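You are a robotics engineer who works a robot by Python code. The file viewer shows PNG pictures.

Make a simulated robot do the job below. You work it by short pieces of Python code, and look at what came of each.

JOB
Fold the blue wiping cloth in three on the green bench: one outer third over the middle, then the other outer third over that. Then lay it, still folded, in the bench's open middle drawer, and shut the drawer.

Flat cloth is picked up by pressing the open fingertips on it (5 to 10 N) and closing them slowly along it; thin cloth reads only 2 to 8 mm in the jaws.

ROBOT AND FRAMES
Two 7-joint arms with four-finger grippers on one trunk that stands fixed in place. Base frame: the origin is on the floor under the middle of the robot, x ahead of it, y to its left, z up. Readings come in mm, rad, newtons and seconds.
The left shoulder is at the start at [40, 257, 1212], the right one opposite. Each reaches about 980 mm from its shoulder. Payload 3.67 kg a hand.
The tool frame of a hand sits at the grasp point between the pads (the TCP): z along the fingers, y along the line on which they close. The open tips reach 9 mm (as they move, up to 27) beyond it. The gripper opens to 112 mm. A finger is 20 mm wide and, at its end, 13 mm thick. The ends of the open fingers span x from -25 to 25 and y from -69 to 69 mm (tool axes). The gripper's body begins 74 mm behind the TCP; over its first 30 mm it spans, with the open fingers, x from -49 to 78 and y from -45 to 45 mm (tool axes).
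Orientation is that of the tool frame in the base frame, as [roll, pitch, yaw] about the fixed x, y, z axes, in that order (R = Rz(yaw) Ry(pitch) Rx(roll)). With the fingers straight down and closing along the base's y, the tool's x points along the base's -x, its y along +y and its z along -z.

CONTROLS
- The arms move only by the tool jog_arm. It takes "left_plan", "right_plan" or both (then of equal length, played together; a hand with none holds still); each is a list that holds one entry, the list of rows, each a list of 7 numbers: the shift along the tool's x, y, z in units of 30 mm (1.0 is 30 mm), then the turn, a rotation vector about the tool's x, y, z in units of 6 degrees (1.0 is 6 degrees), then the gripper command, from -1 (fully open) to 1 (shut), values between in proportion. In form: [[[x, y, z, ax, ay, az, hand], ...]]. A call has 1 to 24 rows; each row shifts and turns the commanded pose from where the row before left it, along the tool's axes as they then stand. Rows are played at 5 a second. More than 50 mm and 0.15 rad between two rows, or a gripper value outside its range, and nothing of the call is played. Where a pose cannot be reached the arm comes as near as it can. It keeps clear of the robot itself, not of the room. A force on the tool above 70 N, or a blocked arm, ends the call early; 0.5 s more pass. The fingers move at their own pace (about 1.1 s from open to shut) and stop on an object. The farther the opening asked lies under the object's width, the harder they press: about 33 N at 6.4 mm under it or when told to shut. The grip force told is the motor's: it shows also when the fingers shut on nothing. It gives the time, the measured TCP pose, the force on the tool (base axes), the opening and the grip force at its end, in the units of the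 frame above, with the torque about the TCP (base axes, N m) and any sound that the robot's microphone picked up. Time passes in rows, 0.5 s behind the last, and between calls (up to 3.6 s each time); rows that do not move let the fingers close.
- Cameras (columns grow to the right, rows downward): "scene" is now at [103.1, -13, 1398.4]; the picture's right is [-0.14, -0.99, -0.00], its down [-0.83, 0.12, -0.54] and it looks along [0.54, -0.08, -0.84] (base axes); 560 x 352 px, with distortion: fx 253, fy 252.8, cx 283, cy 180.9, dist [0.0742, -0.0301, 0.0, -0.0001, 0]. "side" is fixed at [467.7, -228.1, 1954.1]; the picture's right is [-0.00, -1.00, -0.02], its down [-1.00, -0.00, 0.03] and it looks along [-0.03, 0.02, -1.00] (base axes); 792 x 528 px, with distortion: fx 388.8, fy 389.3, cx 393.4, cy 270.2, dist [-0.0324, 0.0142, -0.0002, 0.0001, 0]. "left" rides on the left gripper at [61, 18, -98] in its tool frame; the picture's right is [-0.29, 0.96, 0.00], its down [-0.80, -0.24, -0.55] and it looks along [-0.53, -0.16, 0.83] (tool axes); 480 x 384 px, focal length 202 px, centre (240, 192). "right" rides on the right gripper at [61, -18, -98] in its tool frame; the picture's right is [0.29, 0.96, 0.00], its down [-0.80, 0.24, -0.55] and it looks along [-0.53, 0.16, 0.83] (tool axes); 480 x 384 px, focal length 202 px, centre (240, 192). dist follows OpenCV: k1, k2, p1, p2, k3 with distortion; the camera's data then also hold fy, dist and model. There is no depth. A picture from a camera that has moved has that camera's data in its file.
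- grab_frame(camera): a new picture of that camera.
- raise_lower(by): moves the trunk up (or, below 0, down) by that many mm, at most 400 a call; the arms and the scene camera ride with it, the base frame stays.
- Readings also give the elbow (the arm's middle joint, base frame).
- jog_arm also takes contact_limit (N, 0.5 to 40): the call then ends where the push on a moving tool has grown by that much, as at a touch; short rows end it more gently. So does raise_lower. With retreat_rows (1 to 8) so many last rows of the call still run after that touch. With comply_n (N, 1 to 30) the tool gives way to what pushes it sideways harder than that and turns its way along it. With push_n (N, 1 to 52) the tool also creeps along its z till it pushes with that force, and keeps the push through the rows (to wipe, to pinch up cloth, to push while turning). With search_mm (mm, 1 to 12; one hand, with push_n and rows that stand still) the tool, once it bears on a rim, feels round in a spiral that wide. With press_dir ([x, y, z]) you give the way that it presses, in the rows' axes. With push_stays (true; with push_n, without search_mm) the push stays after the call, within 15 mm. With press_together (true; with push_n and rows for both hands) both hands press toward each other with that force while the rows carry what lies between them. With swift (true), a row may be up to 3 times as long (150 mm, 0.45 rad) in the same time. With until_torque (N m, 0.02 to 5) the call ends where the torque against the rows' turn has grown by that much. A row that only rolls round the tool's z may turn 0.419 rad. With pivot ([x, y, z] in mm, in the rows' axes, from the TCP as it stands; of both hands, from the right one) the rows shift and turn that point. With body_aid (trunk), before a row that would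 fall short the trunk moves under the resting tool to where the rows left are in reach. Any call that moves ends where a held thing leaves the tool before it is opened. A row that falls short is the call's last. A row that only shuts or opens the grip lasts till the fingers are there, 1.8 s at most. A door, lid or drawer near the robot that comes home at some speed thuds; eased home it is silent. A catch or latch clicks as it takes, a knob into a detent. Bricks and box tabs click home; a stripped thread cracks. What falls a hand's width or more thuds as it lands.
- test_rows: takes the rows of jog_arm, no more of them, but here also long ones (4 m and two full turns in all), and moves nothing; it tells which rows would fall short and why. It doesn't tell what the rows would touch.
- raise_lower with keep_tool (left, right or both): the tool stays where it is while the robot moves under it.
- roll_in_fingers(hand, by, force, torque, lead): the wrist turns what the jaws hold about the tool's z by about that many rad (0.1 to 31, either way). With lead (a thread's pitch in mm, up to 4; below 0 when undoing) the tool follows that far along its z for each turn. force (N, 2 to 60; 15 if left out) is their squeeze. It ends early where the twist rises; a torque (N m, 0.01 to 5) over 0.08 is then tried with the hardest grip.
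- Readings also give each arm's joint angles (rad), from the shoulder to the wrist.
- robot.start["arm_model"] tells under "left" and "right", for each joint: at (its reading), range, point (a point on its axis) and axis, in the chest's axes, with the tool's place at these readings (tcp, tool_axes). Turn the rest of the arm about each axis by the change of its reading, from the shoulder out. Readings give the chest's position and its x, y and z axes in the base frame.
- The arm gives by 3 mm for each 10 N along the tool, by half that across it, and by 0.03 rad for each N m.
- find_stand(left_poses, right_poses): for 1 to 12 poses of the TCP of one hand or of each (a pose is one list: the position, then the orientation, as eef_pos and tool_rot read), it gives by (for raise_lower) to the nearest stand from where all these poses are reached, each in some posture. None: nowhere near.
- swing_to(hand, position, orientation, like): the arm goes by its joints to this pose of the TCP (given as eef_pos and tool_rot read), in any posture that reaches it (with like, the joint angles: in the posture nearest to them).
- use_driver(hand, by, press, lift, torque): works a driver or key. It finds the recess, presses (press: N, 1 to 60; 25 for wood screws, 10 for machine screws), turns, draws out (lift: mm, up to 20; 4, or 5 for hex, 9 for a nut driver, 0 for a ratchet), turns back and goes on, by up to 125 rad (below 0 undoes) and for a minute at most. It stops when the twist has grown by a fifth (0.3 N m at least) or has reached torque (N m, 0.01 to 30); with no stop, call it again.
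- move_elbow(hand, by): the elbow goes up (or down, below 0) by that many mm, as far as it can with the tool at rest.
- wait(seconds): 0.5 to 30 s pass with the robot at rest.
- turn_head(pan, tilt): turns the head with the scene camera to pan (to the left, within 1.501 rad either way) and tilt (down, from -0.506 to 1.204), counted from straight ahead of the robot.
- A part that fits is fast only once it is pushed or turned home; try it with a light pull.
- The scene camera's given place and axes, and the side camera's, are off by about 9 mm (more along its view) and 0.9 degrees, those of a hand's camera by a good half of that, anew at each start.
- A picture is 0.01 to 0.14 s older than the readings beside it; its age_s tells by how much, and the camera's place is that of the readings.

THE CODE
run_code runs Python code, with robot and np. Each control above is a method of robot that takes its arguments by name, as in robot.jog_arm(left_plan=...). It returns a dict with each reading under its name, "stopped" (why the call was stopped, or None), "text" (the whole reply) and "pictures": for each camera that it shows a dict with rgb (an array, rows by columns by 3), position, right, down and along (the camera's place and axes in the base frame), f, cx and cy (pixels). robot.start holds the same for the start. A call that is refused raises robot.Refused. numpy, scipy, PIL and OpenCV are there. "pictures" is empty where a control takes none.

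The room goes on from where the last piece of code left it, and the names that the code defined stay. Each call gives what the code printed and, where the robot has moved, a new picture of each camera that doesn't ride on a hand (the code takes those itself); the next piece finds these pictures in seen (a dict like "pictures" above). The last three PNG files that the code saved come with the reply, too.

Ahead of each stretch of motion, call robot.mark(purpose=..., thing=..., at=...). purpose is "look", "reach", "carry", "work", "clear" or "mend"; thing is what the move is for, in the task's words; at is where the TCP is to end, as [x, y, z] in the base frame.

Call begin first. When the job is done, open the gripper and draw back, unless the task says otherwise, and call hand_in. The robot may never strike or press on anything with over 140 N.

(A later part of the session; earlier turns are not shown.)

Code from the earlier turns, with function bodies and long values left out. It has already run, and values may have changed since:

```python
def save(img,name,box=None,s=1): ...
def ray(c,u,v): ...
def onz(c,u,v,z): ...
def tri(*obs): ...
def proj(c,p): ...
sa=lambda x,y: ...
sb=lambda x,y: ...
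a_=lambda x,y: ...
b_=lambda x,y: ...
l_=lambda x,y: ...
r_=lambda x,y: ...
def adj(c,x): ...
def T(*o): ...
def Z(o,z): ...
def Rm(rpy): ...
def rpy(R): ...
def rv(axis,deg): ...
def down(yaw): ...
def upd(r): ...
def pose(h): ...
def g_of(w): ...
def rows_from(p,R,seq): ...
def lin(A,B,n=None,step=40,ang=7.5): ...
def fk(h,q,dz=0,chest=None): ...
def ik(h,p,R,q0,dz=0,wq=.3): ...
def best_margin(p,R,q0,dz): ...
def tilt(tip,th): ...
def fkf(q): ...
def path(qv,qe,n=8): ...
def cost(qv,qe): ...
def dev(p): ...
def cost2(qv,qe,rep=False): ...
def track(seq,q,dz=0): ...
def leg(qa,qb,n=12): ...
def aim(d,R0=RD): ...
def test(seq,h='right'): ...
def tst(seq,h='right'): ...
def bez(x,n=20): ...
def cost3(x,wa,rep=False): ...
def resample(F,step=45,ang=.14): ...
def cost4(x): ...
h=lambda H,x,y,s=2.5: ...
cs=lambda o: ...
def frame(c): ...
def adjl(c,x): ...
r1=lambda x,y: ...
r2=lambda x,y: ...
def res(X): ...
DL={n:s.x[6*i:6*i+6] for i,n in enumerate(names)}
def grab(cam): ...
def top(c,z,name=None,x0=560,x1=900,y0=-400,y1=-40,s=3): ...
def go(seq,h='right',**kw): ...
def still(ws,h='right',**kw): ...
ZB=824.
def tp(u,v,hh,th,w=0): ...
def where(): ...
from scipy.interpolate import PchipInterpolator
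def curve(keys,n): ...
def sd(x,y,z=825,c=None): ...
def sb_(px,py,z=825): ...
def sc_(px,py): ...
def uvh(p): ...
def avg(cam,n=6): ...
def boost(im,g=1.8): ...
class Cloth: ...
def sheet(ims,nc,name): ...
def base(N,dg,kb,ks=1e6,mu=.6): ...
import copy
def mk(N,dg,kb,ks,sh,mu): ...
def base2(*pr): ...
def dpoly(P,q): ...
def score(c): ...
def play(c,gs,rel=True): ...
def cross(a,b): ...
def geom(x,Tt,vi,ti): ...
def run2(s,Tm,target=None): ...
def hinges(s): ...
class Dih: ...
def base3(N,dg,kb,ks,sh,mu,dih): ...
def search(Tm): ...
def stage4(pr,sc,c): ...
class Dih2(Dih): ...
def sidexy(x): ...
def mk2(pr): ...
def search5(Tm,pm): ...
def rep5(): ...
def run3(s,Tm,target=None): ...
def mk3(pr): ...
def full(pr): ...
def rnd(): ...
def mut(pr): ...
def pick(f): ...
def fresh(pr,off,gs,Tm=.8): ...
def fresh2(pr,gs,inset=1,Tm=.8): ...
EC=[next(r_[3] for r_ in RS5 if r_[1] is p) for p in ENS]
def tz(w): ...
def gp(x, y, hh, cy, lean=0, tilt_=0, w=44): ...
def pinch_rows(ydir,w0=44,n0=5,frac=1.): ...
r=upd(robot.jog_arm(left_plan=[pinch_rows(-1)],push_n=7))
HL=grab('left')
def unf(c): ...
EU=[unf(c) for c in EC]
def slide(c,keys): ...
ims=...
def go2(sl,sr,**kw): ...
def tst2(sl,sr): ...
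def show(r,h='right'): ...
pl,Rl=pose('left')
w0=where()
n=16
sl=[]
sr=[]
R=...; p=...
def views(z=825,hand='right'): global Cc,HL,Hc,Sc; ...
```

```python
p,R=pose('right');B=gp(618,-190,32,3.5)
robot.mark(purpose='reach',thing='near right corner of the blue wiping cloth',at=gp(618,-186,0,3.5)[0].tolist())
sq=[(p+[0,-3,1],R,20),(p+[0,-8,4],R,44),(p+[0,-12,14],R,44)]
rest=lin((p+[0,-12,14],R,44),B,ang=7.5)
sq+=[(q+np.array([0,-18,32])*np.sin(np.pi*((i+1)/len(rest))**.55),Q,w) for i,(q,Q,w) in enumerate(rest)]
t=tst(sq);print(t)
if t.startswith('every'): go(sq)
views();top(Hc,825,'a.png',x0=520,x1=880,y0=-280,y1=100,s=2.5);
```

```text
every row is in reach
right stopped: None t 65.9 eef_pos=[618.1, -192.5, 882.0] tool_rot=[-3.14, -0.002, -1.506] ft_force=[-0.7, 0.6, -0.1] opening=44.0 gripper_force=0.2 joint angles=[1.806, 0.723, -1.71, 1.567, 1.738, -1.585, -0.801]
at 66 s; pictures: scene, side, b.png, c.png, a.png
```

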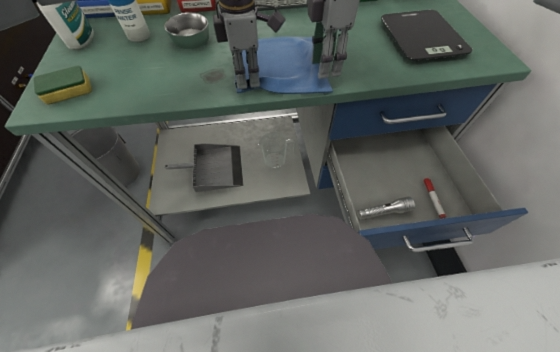

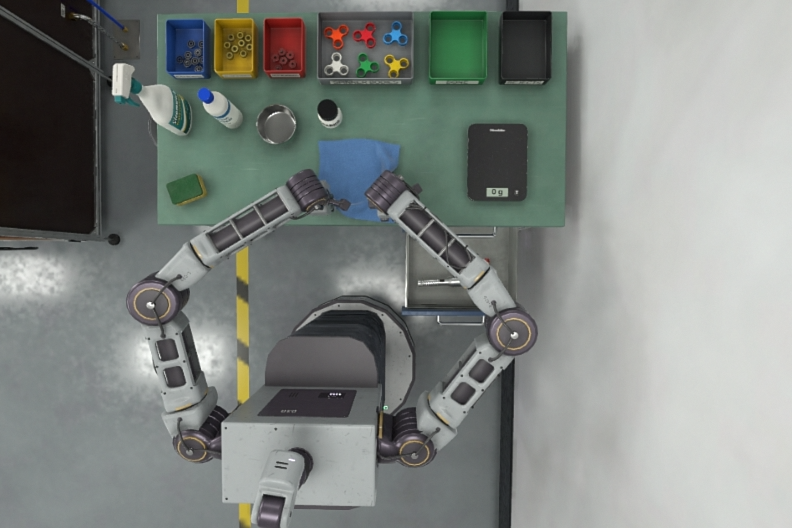

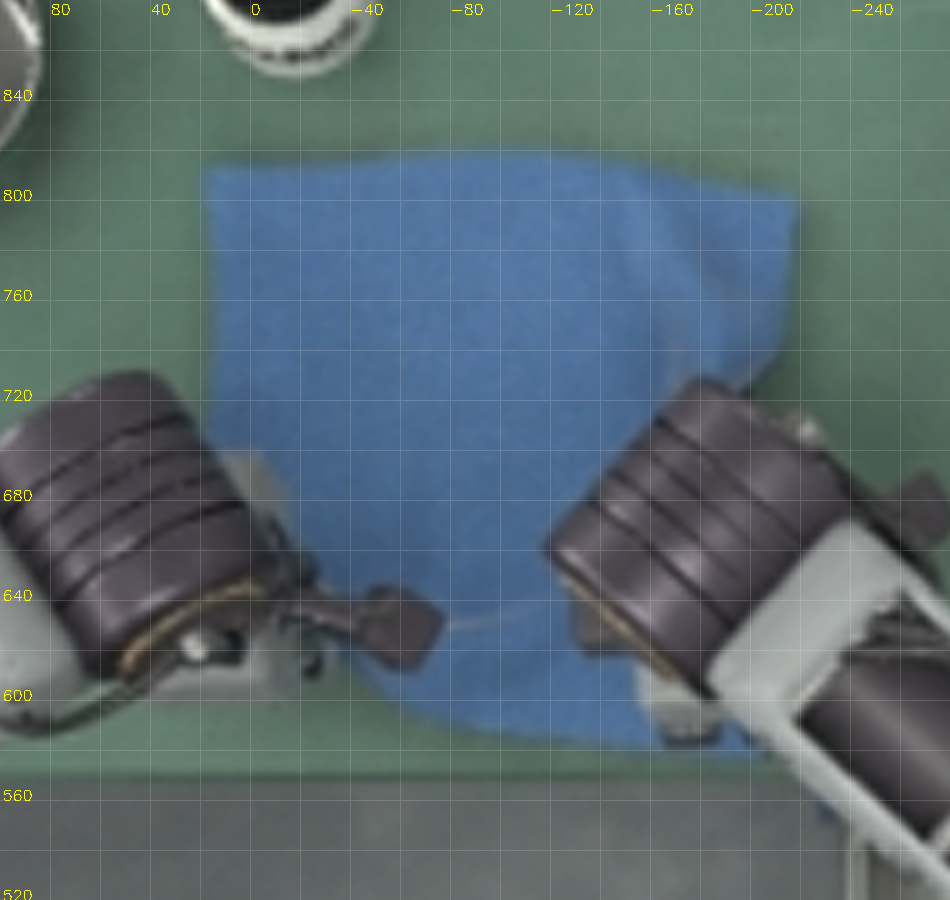

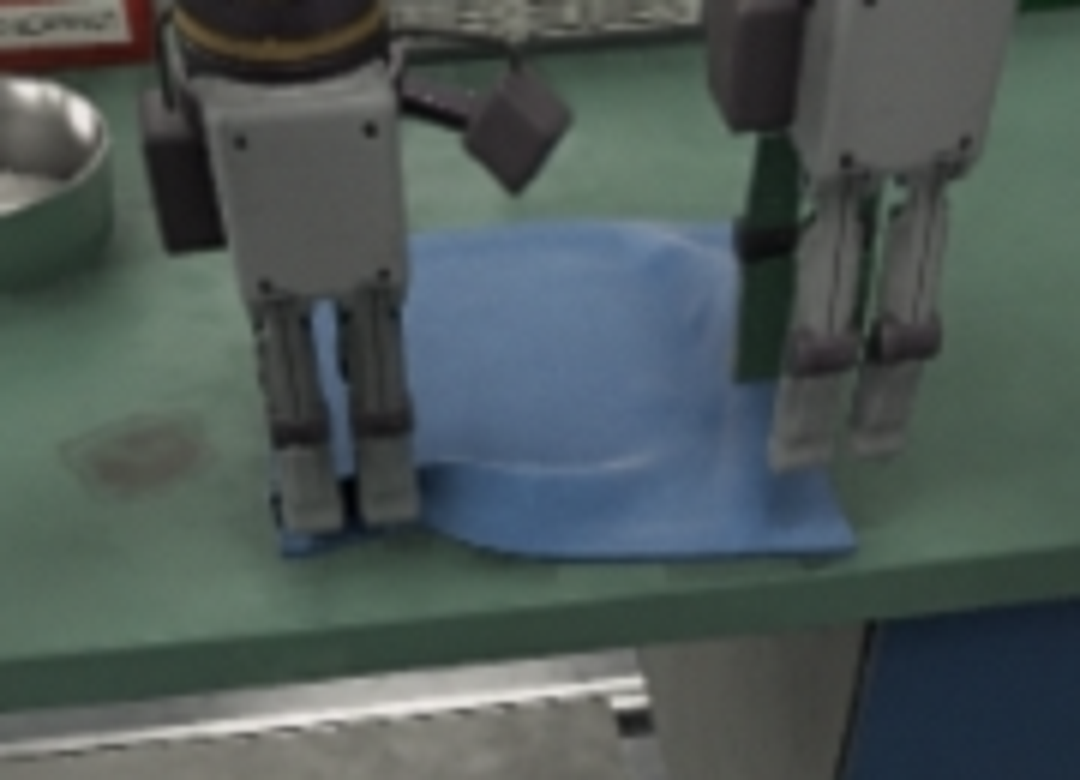

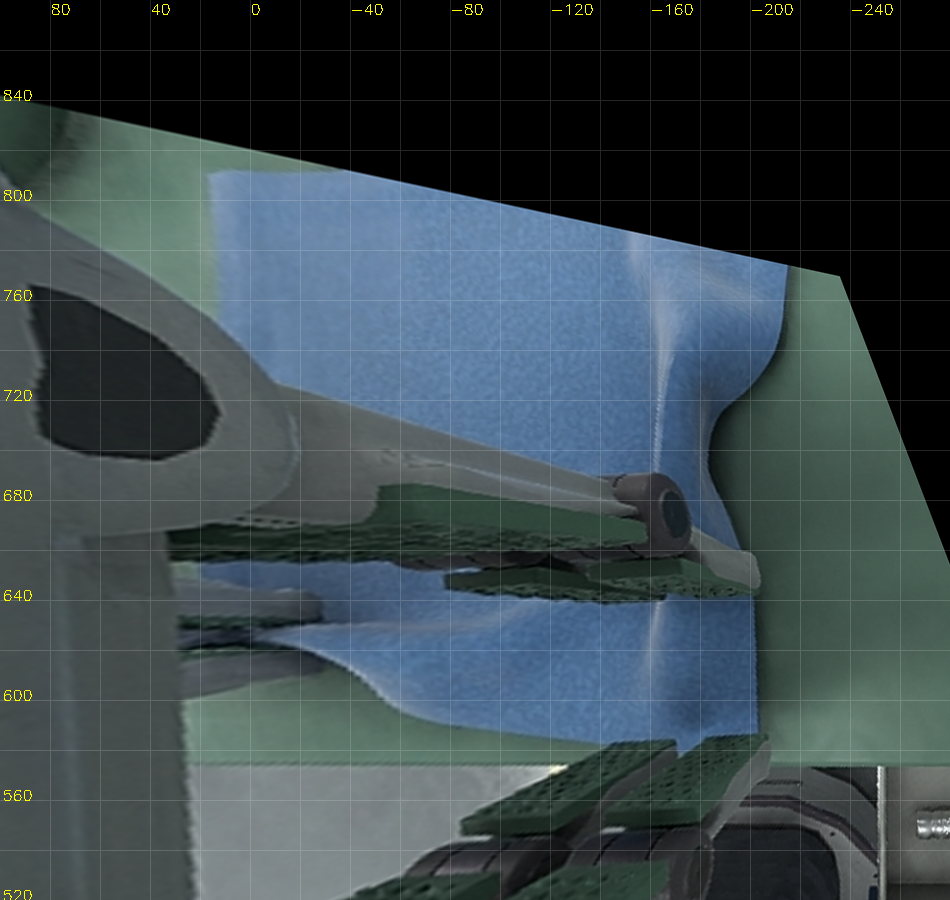

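```python
Ha=avg('right',3);save(Ha['rgb'],'a.png',None,2.5)
save(boost(avg('scene')['rgb'],2),'b.png',(225,20,345,105),10)
save(avg('left',3)['rgb'],'c.png',None,2)
```

```text
at 66 s; pictures: a.png, b.png, c.png
```

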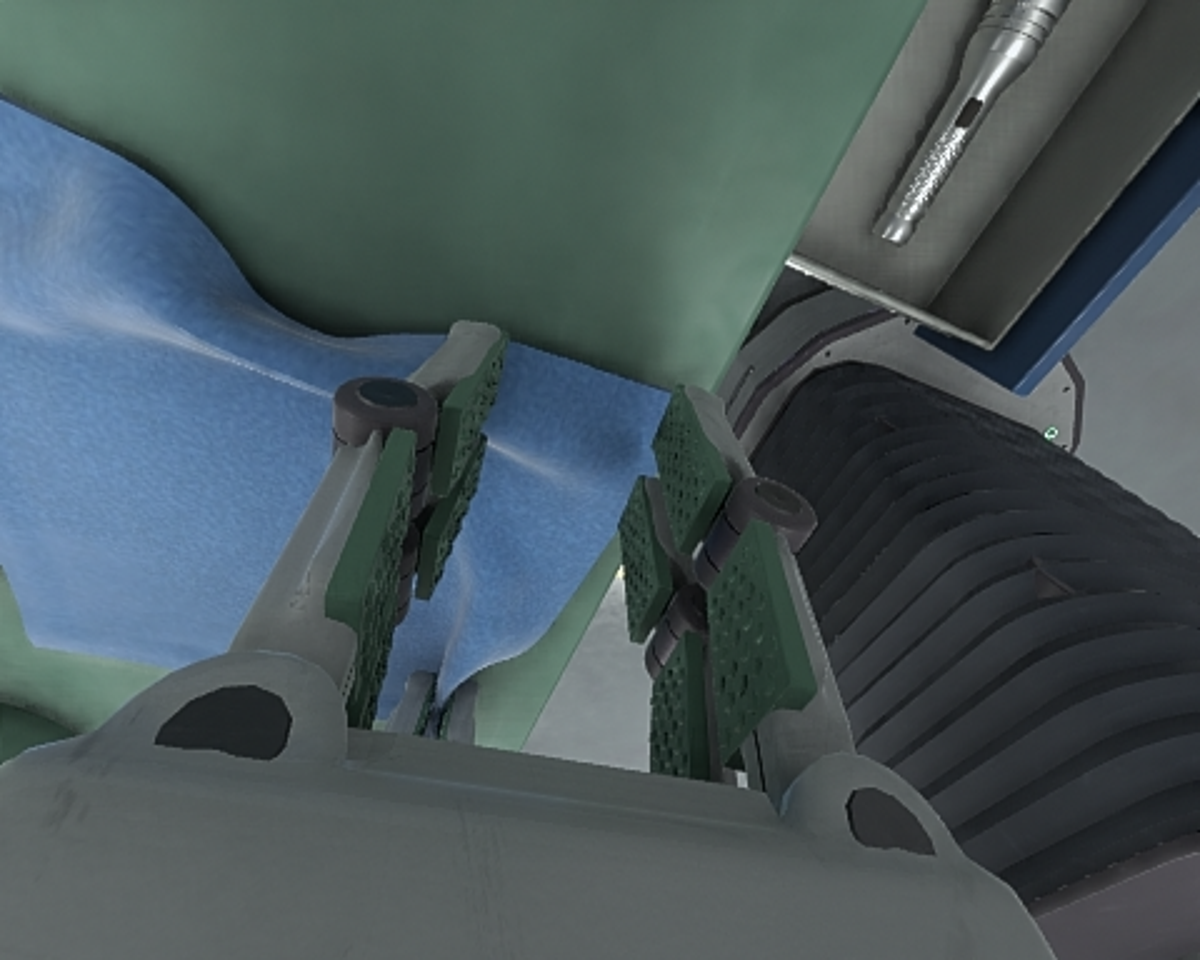

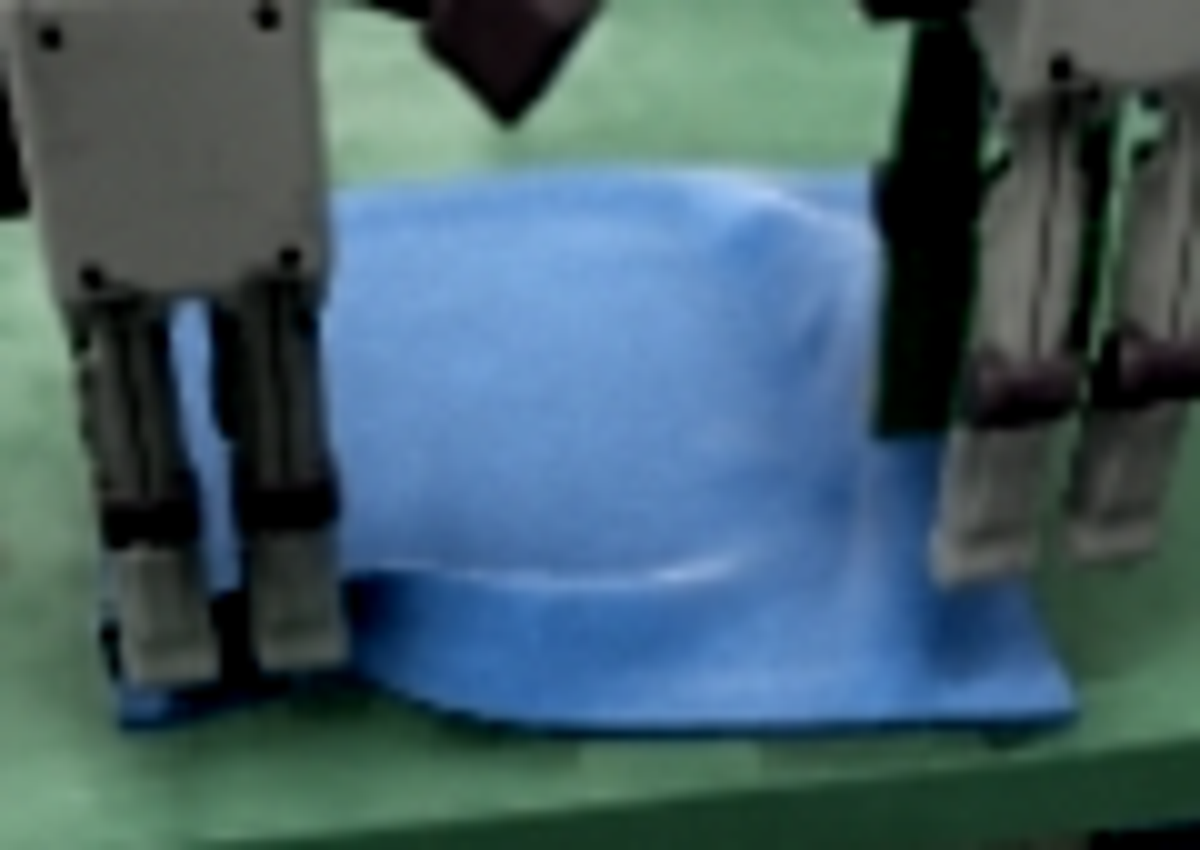

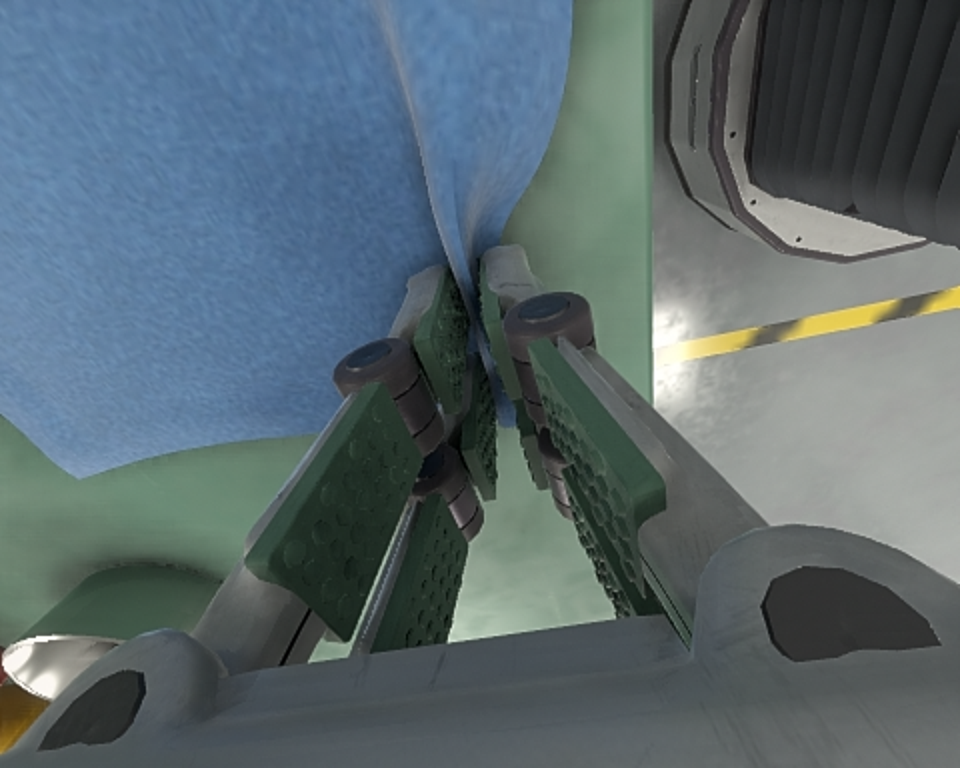

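```python
robot.mark(purpose='mend',thing='ridge in the blue wiping cloth, smoothed out',at=gp(716,-233,0,3.5)[0].tolist())
sq=[gp(645,-195,34,3.5),gp(675,-197,32,3.5),gp(695,-198,24,3.5),gp(698,-198,13,3.5),gp(698,-198,4,3.5)]
go(sq)
R=pose('right')[1];d=R.T@np.array([18,-36,0])/30/8
r=upd(robot.jog_arm(right_plan=[[[0,0,0,0,0,0,g_of(44)]]*3+[[d[0],d[1],0,0,0,0,g_of(44)]]*8],push_n=3.5));show(r)
views()
```

```text
right stopped: None t 67.4 eef_pos=[698.1, -197.8, 854.0] tool_rot=[-3.135, 0.007, -1.51] ft_force=[0.0, -0.4, 1.2] opening=44.0 gripper_force=0.1 joint angles=[1.735, 0.553, -1.721, 1.213, 1.723, -1.55, -0.984]
right stopped: None t 70.1 eef_pos=[715.2, -231.3, 852.1] tool_rot=[3.141, 0.008, -1.507] ft_force=[-1.9, 3.5, 2.8] opening=44.0 gripper_force=0.0 joint angles=[1.717, 0.559, -1.709, 1.121, 1.712, -1.564, -1.08]
at 70 s; pictures: scene, side, a.png, b.png, c.png
```

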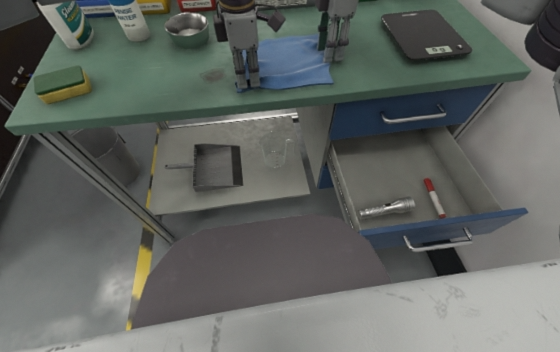

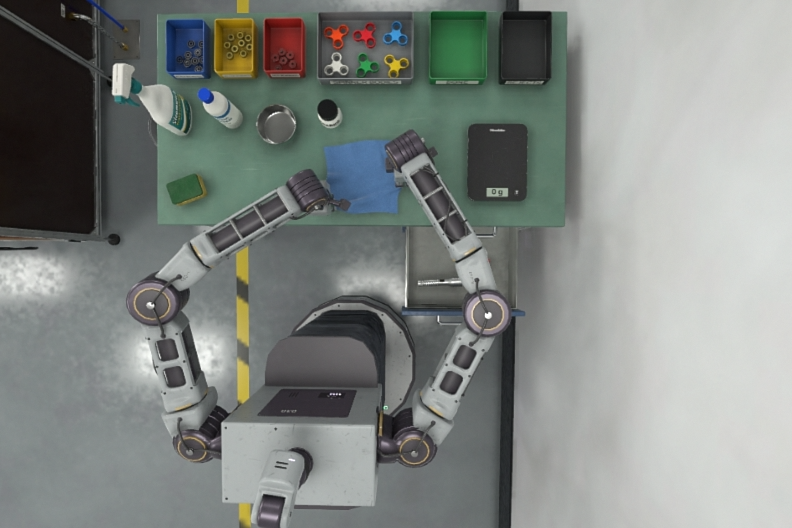

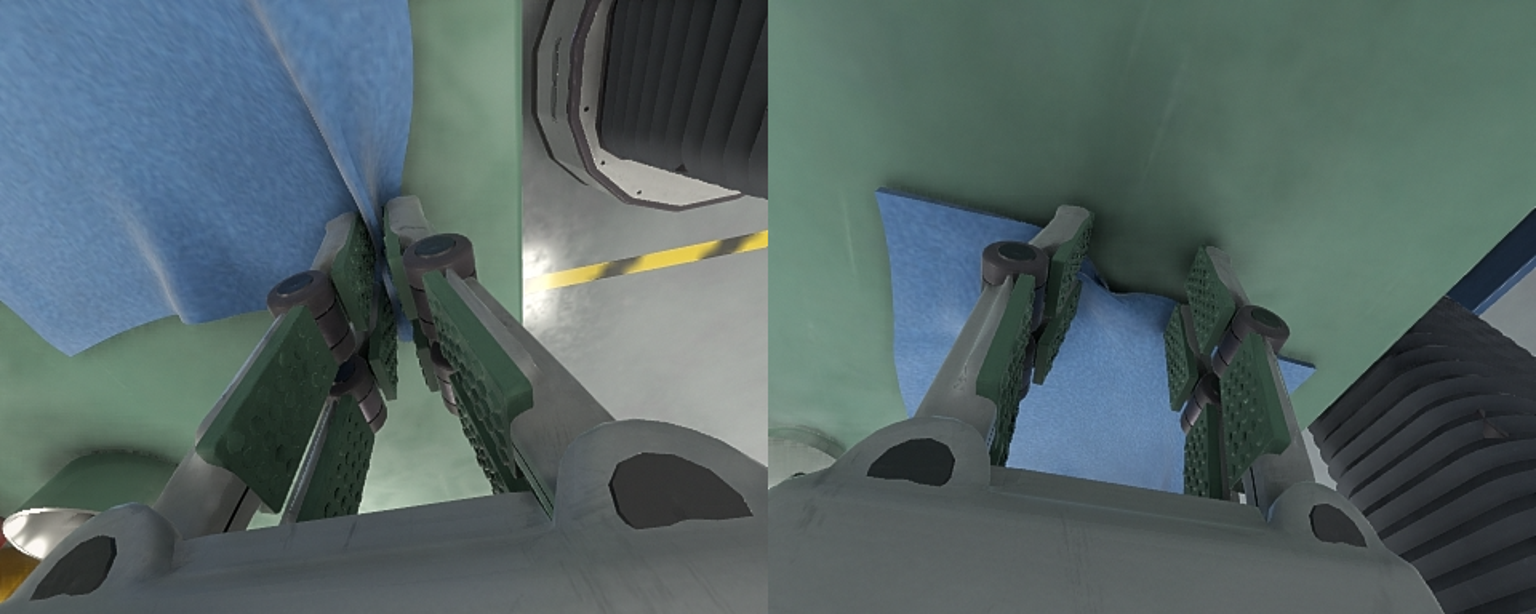

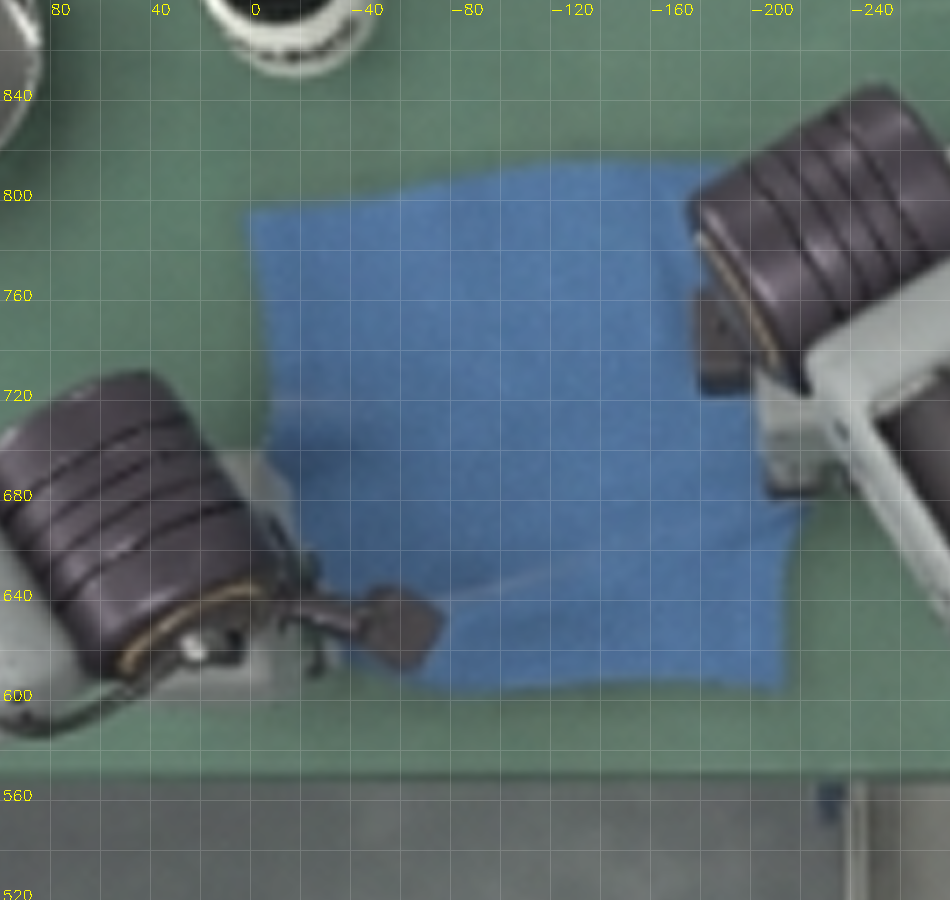

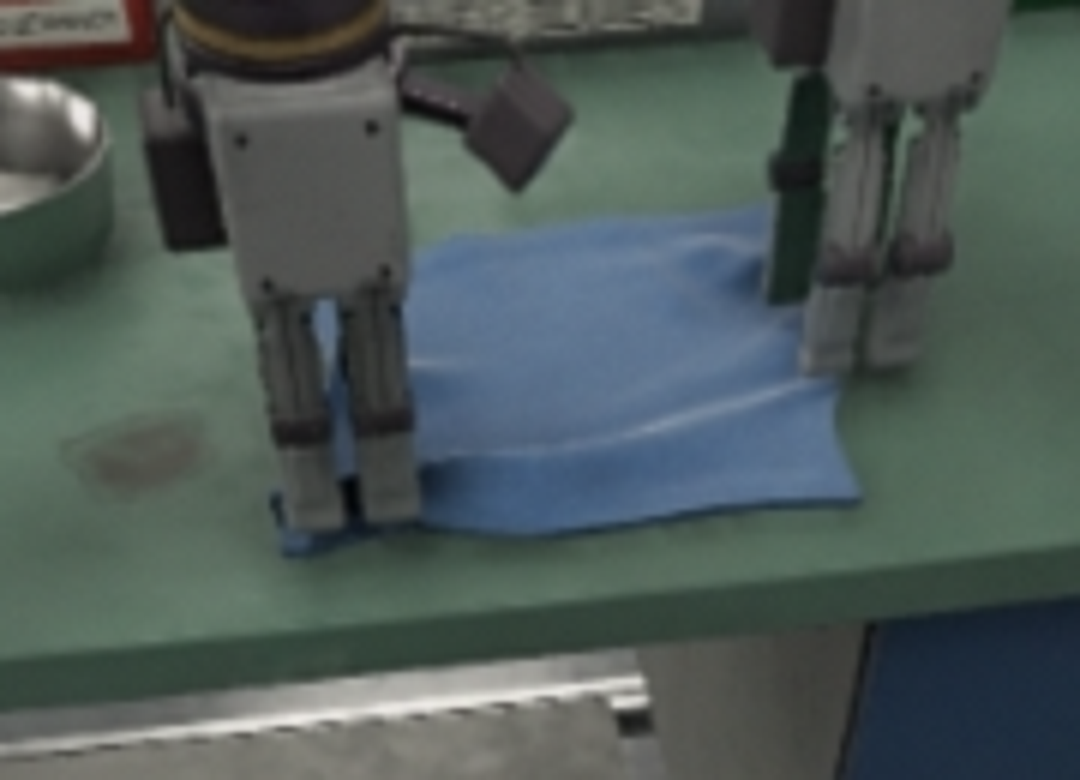

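```python
robot.mark(purpose='reach',thing='near right corner of the blue wiping cloth',at=gp(634,-184,0,6)[0].tolist())
go([gp(714,-230,14,3.5),gp(700,-222,28,4),gp(668,-203,34,5),gp(636,-186,30,6)])
views();top(Hc,826,'b.png',x0=520,x1=880,y0=-280,y1=100,s=2.5);top(Sc,826,'c.png',x0=520,x1=880,y0=-280,y1=100,s=2.5);
```

```text
right stopped: None t 71.4 eef_pos=[636.2, -187.7, 878.0] tool_rot=[-3.139, -0.006, -1.47] ft_force=[0.2, 0.4, 0.5] opening=44.0 gripper_force=0.0 joint angles=[1.78, 0.675, -1.693, 1.485, 1.719, -1.593, -0.871]
at 71 s; pictures: scene, side, a.png, b.png, c.png
```

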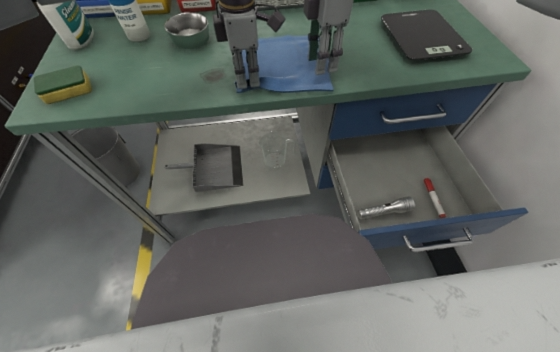

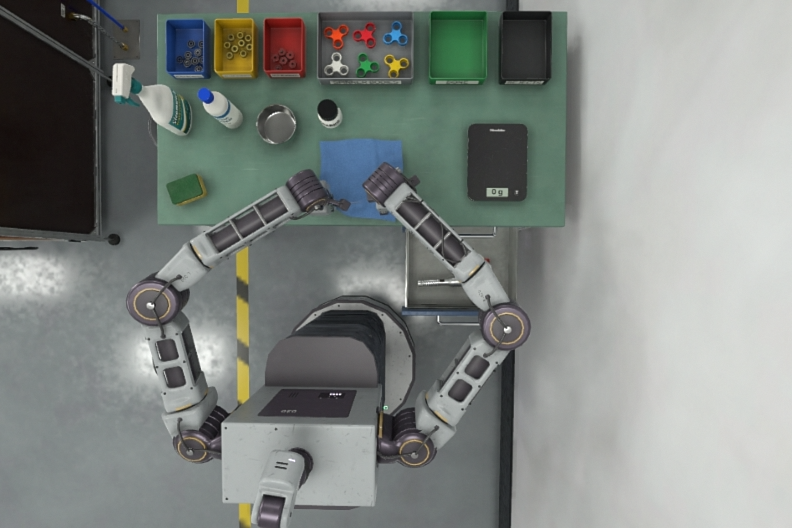

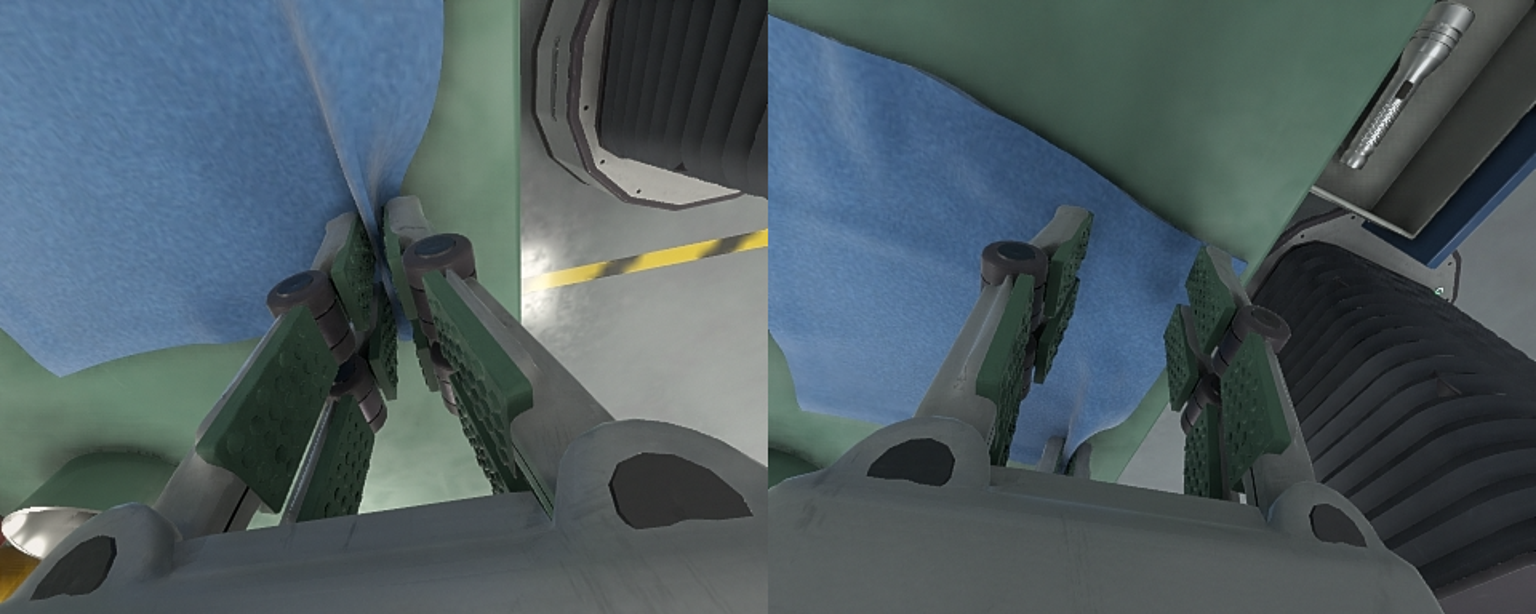

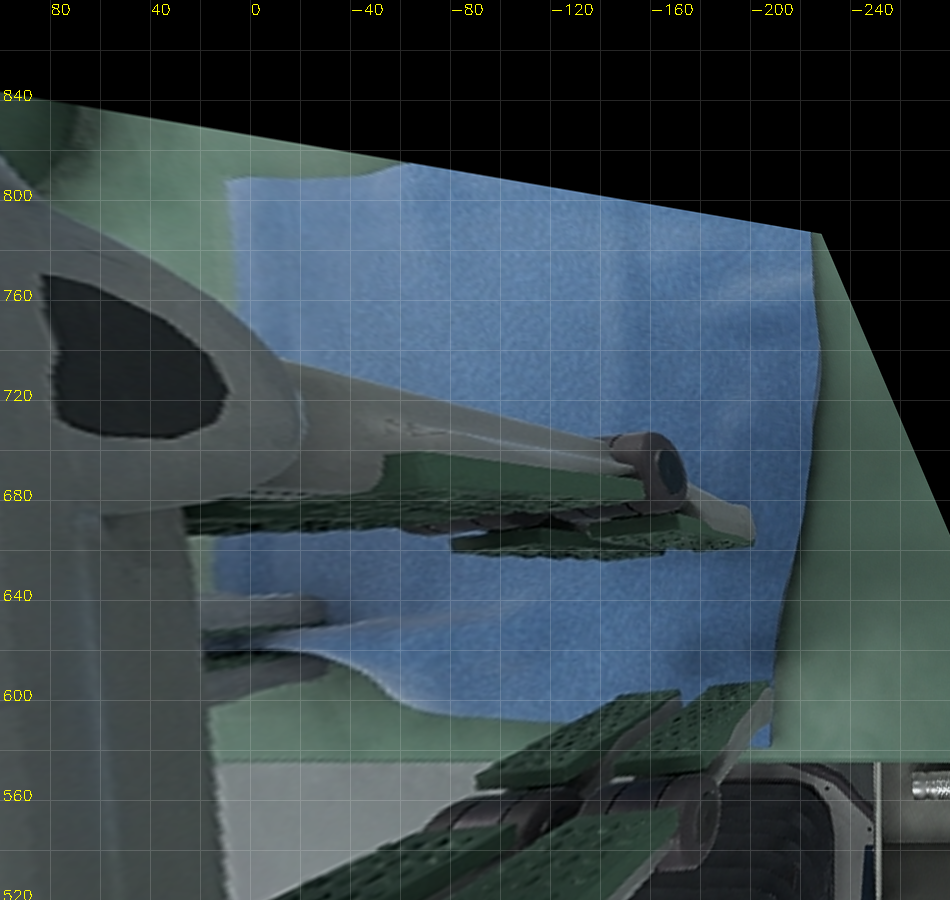

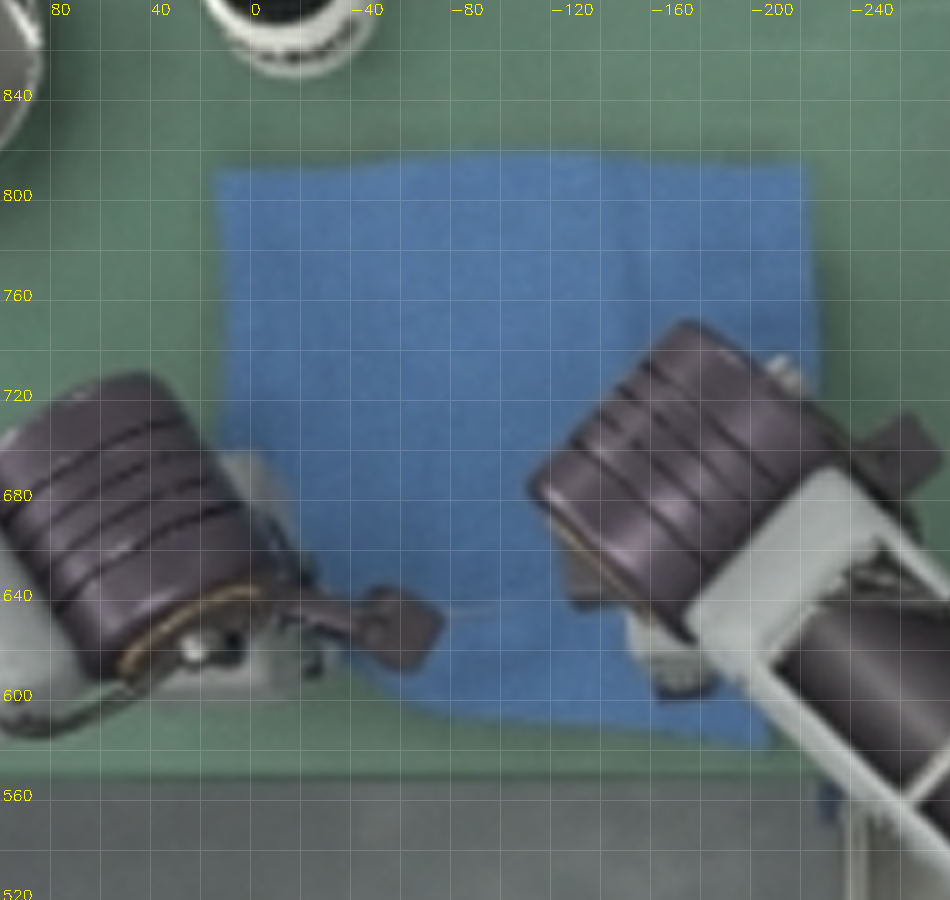

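```python
robot.mark(purpose='reach',thing='near right corner of the blue wiping cloth',at=gp(613,-182,0,-2)[0].tolist())
go([gp(622,-184,22,2),gp(614,-182,13,-2),gp(613,-182,4,-2)])
def pinch_rows(ydir,w0=44,n0=4,frac=1.):
    ws=[w0]*n0+list(np.arange(w0-4,7,-4))+[0,0,0];rows=[];pw=w0
    for w in ws:
        wc=max(w,8);rows.append([0,float(ydir*frac*(pw-wc)/2/30),0,0,0,0,g_of(w)]);pw=wc
    return rows
r=upd(robot.jog_arm(right_plan=[pinch_rows(-1)],push_n=7));show(r)
views()
```

```text
right stopped: None t 72.3 eef_pos=[611.9, -182.5, 853.2] tool_rot=[-3.137, 0.003, -1.604] ft_force=[-0.2, 1.0, -0.1] opening=44.0 gripper_force=0.0 joint angles=[1.749, 0.719, -1.698, 1.59, 1.698, -1.552, -0.675]
right stopped: None t 80.5 eef_pos=[631.8, -181.3, 850.5] tool_rot=[-3.139, 0.004, -1.606] ft_force=[-1.5, -0.6, 7.4] opening=7.9 gripper_force=7.6 joint angles=[1.731, 0.682, -1.691, 1.511, 1.693, -1.553, -0.714]
at 81 s; pictures: scene, side, a.png, b.png, c.png
```

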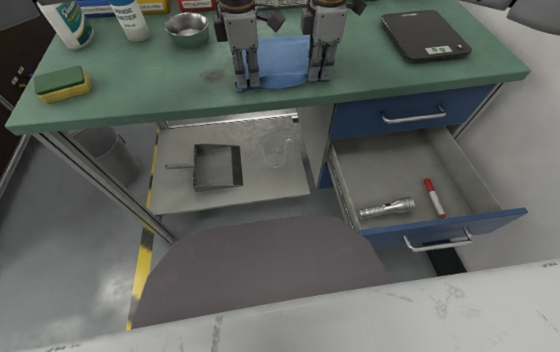

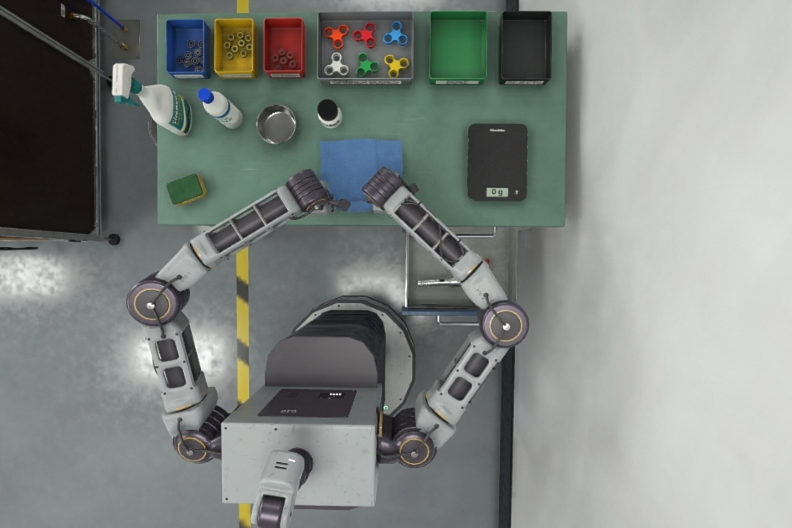

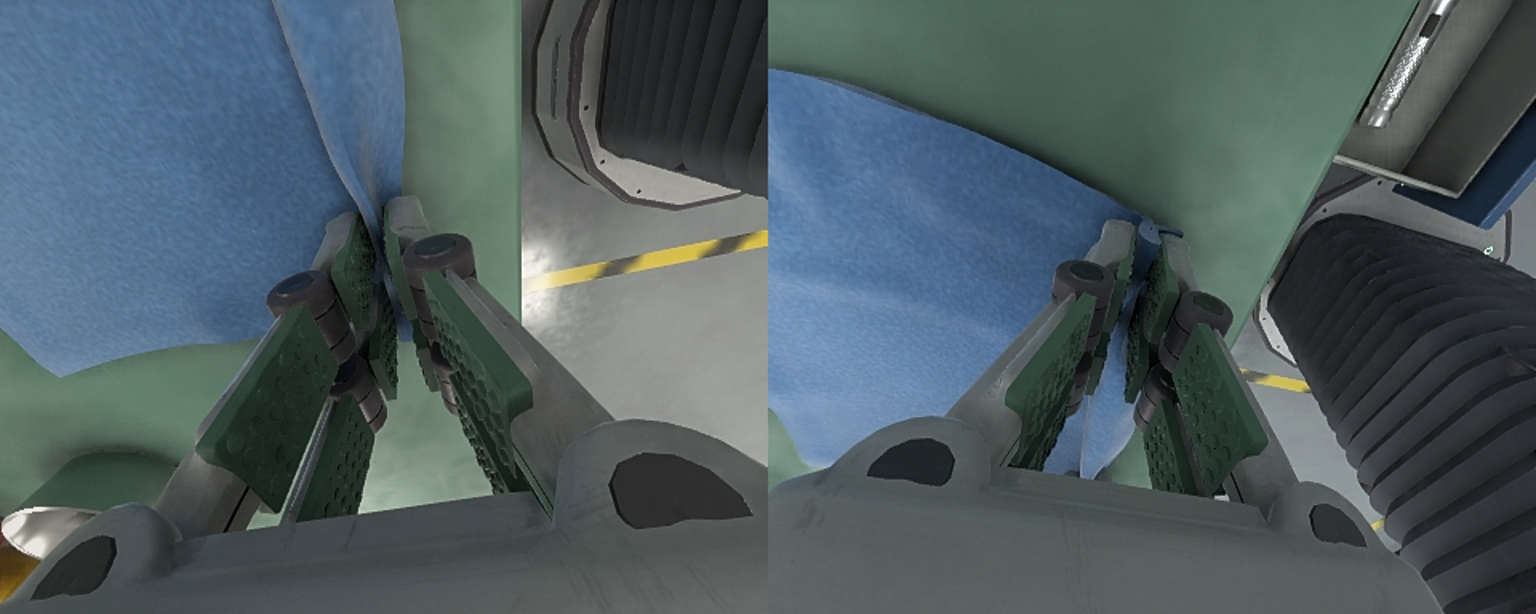

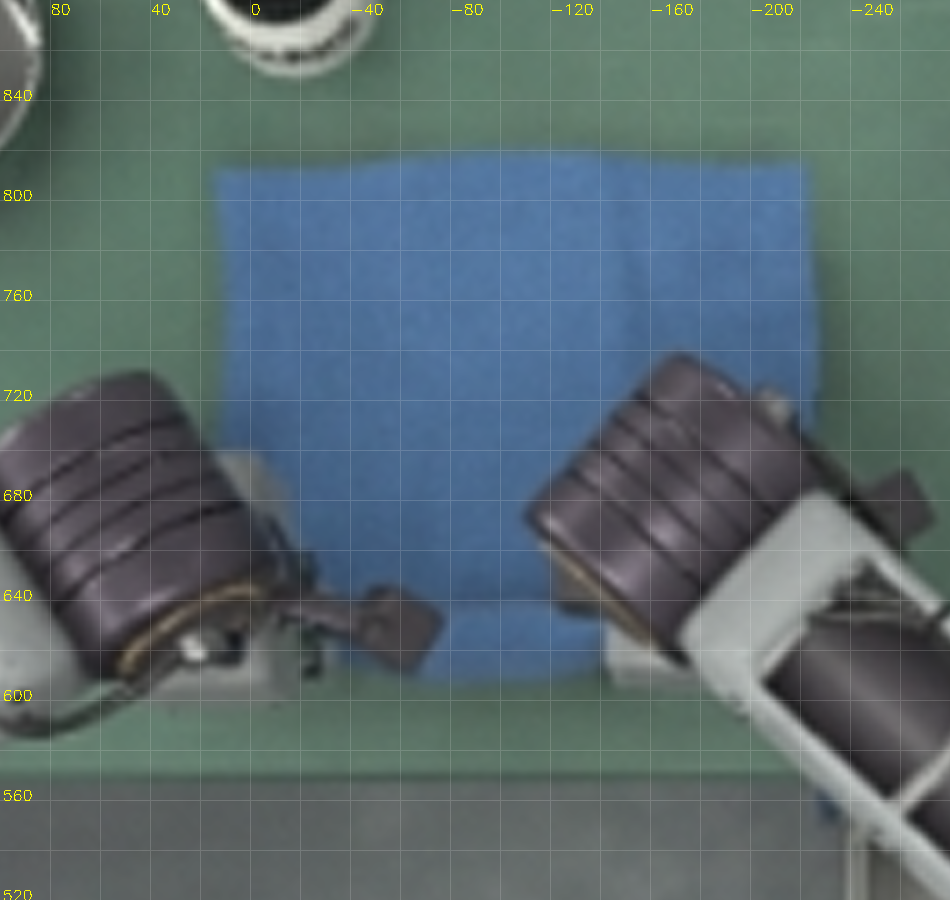

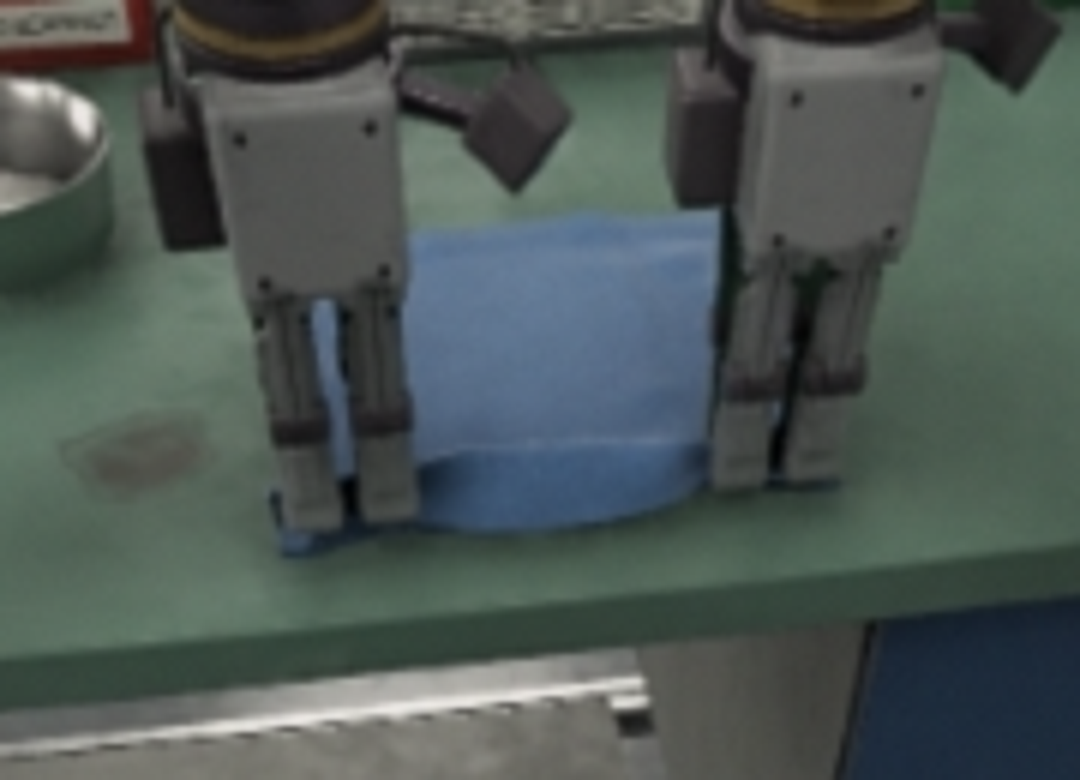

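```python
def tipof(hd,w=0):
    p,R=pose(hd);return p+tz(w)*R[:,2]
def hstate(hd,w=0):
    p,R=pose(hd);t=tipof(hd,w);cy=np.degrees(np.arctan2(R[0,0],-R[1,0]));fw=rv([0,0,1],cy)[:,0]
    return np.array([t[0],t[1],t[2]-ZB,cy,np.degrees(np.arctan2(-R[:,2]@fw,-R[2,2])),w])
def hcurve(hd,keys,ts,w=0):
    K=np.array([hstate(hd,w)]+[list(k) for k in keys],float)
    return [gp(k[0],k[1],k[2],k[3],0,k[4],k[5]) for k in PchipInterpolator([0]+list(ts),K)(np.arange(1,ts[-1]+1))]
print(hstate('left'),hstate('right'))
def fold1(th):
    o=[]
    for hd,x1,y1,c1 in(('left',550,11,2),('right',554,-163,-1)):
        s0=hstate(hd)
        o.append(hcurve(hd,[(s0[0],s0[1],s0[2]+2,s0[3],0,0),(s0[0]-6,s0[1]+1,13,s0[3],0,0),(x1+2,y1,18,c1,8,0),(x1+12,y1,32,c1,20,0),(x1+34,y1,35,c1,th-3,0),(x1+54,y1,17,c1,th,0)],[2,4,12,15,19,24]))
    return o
for th in(42,39,36,33,30):
    sl,sr=fold1(th);t=tst2(sl,sr);print(th,t[:200])
    if t.startswith('every'): break
```

```text
[625.015 -10.116   5.      3.082  -0.263   0.   ] [ 631.871 -181.198    0.5     -2.017   -0.149    0.   ]
42 left hand would fall short: row 21, 22, 23 (row 21: joint 3, 6 at its end (1 is at the shoulder); short by 6.0 mm and 0.017 rad; no clear posture reaches the last pose from here; it does with the tool
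39 left hand would fall short: row 23 (row 23: joint 3, 6 at its end (1 is at the shoulder); short by 7.0 mm and 0.017 rad; no clear posture reaches the last pose from here; it does with the tool turned 
36 every row is in reach
at 81 s; pictures: scene, side
```

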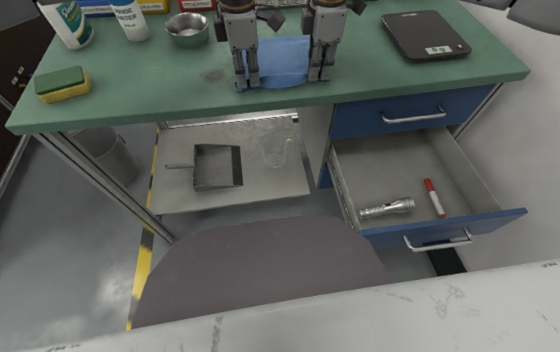

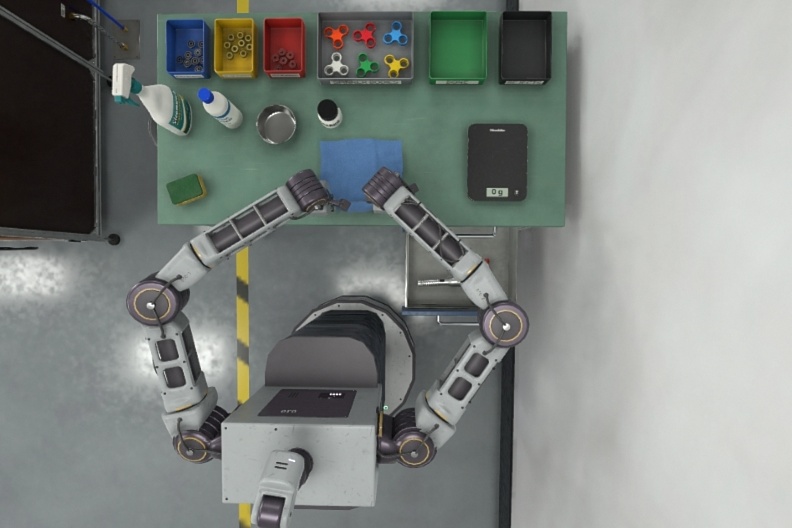

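```python
robot.mark(purpose='work',thing='near third of the blue wiping cloth, folded over the middle',at=sr[-1][0].tolist())
go2(sl[:12],[(p+[0,0,4],R,w) for p,R,w in sr[:12]]);print(hstate('left'),hstate('right'));views()
```

```text
left stopped: None t 83.3 eef_pos=[556.1, 10.8, 867.7] tool_rot=[3.0, -0.005, -1.528] ft_force=[0.7, -0.5, -0.1] opening=7.0 gripper_force=14.7 joint angles=[1.855, 0.361, -1.798, 1.491, -1.169, 1.527, -0.454]
right stopped: None t 83.3 eef_pos=[559.7, -163.9, 867.1] tool_rot=[2.996, -0.004, -1.589] ft_force=[0.4, -0.1, -0.3] opening=7.9 gripper_force=6.5 joint angles=[1.751, 0.723, -1.662, 1.658, 1.817, -1.672, -0.613]
[552.44   10.514  17.961   2.452   8.113   0.   ] [ 555.927 -163.934   17.375   -1.043    8.342    0.   ]
at 83 s; pictures: scene, side, a.png, b.png, c.png
```

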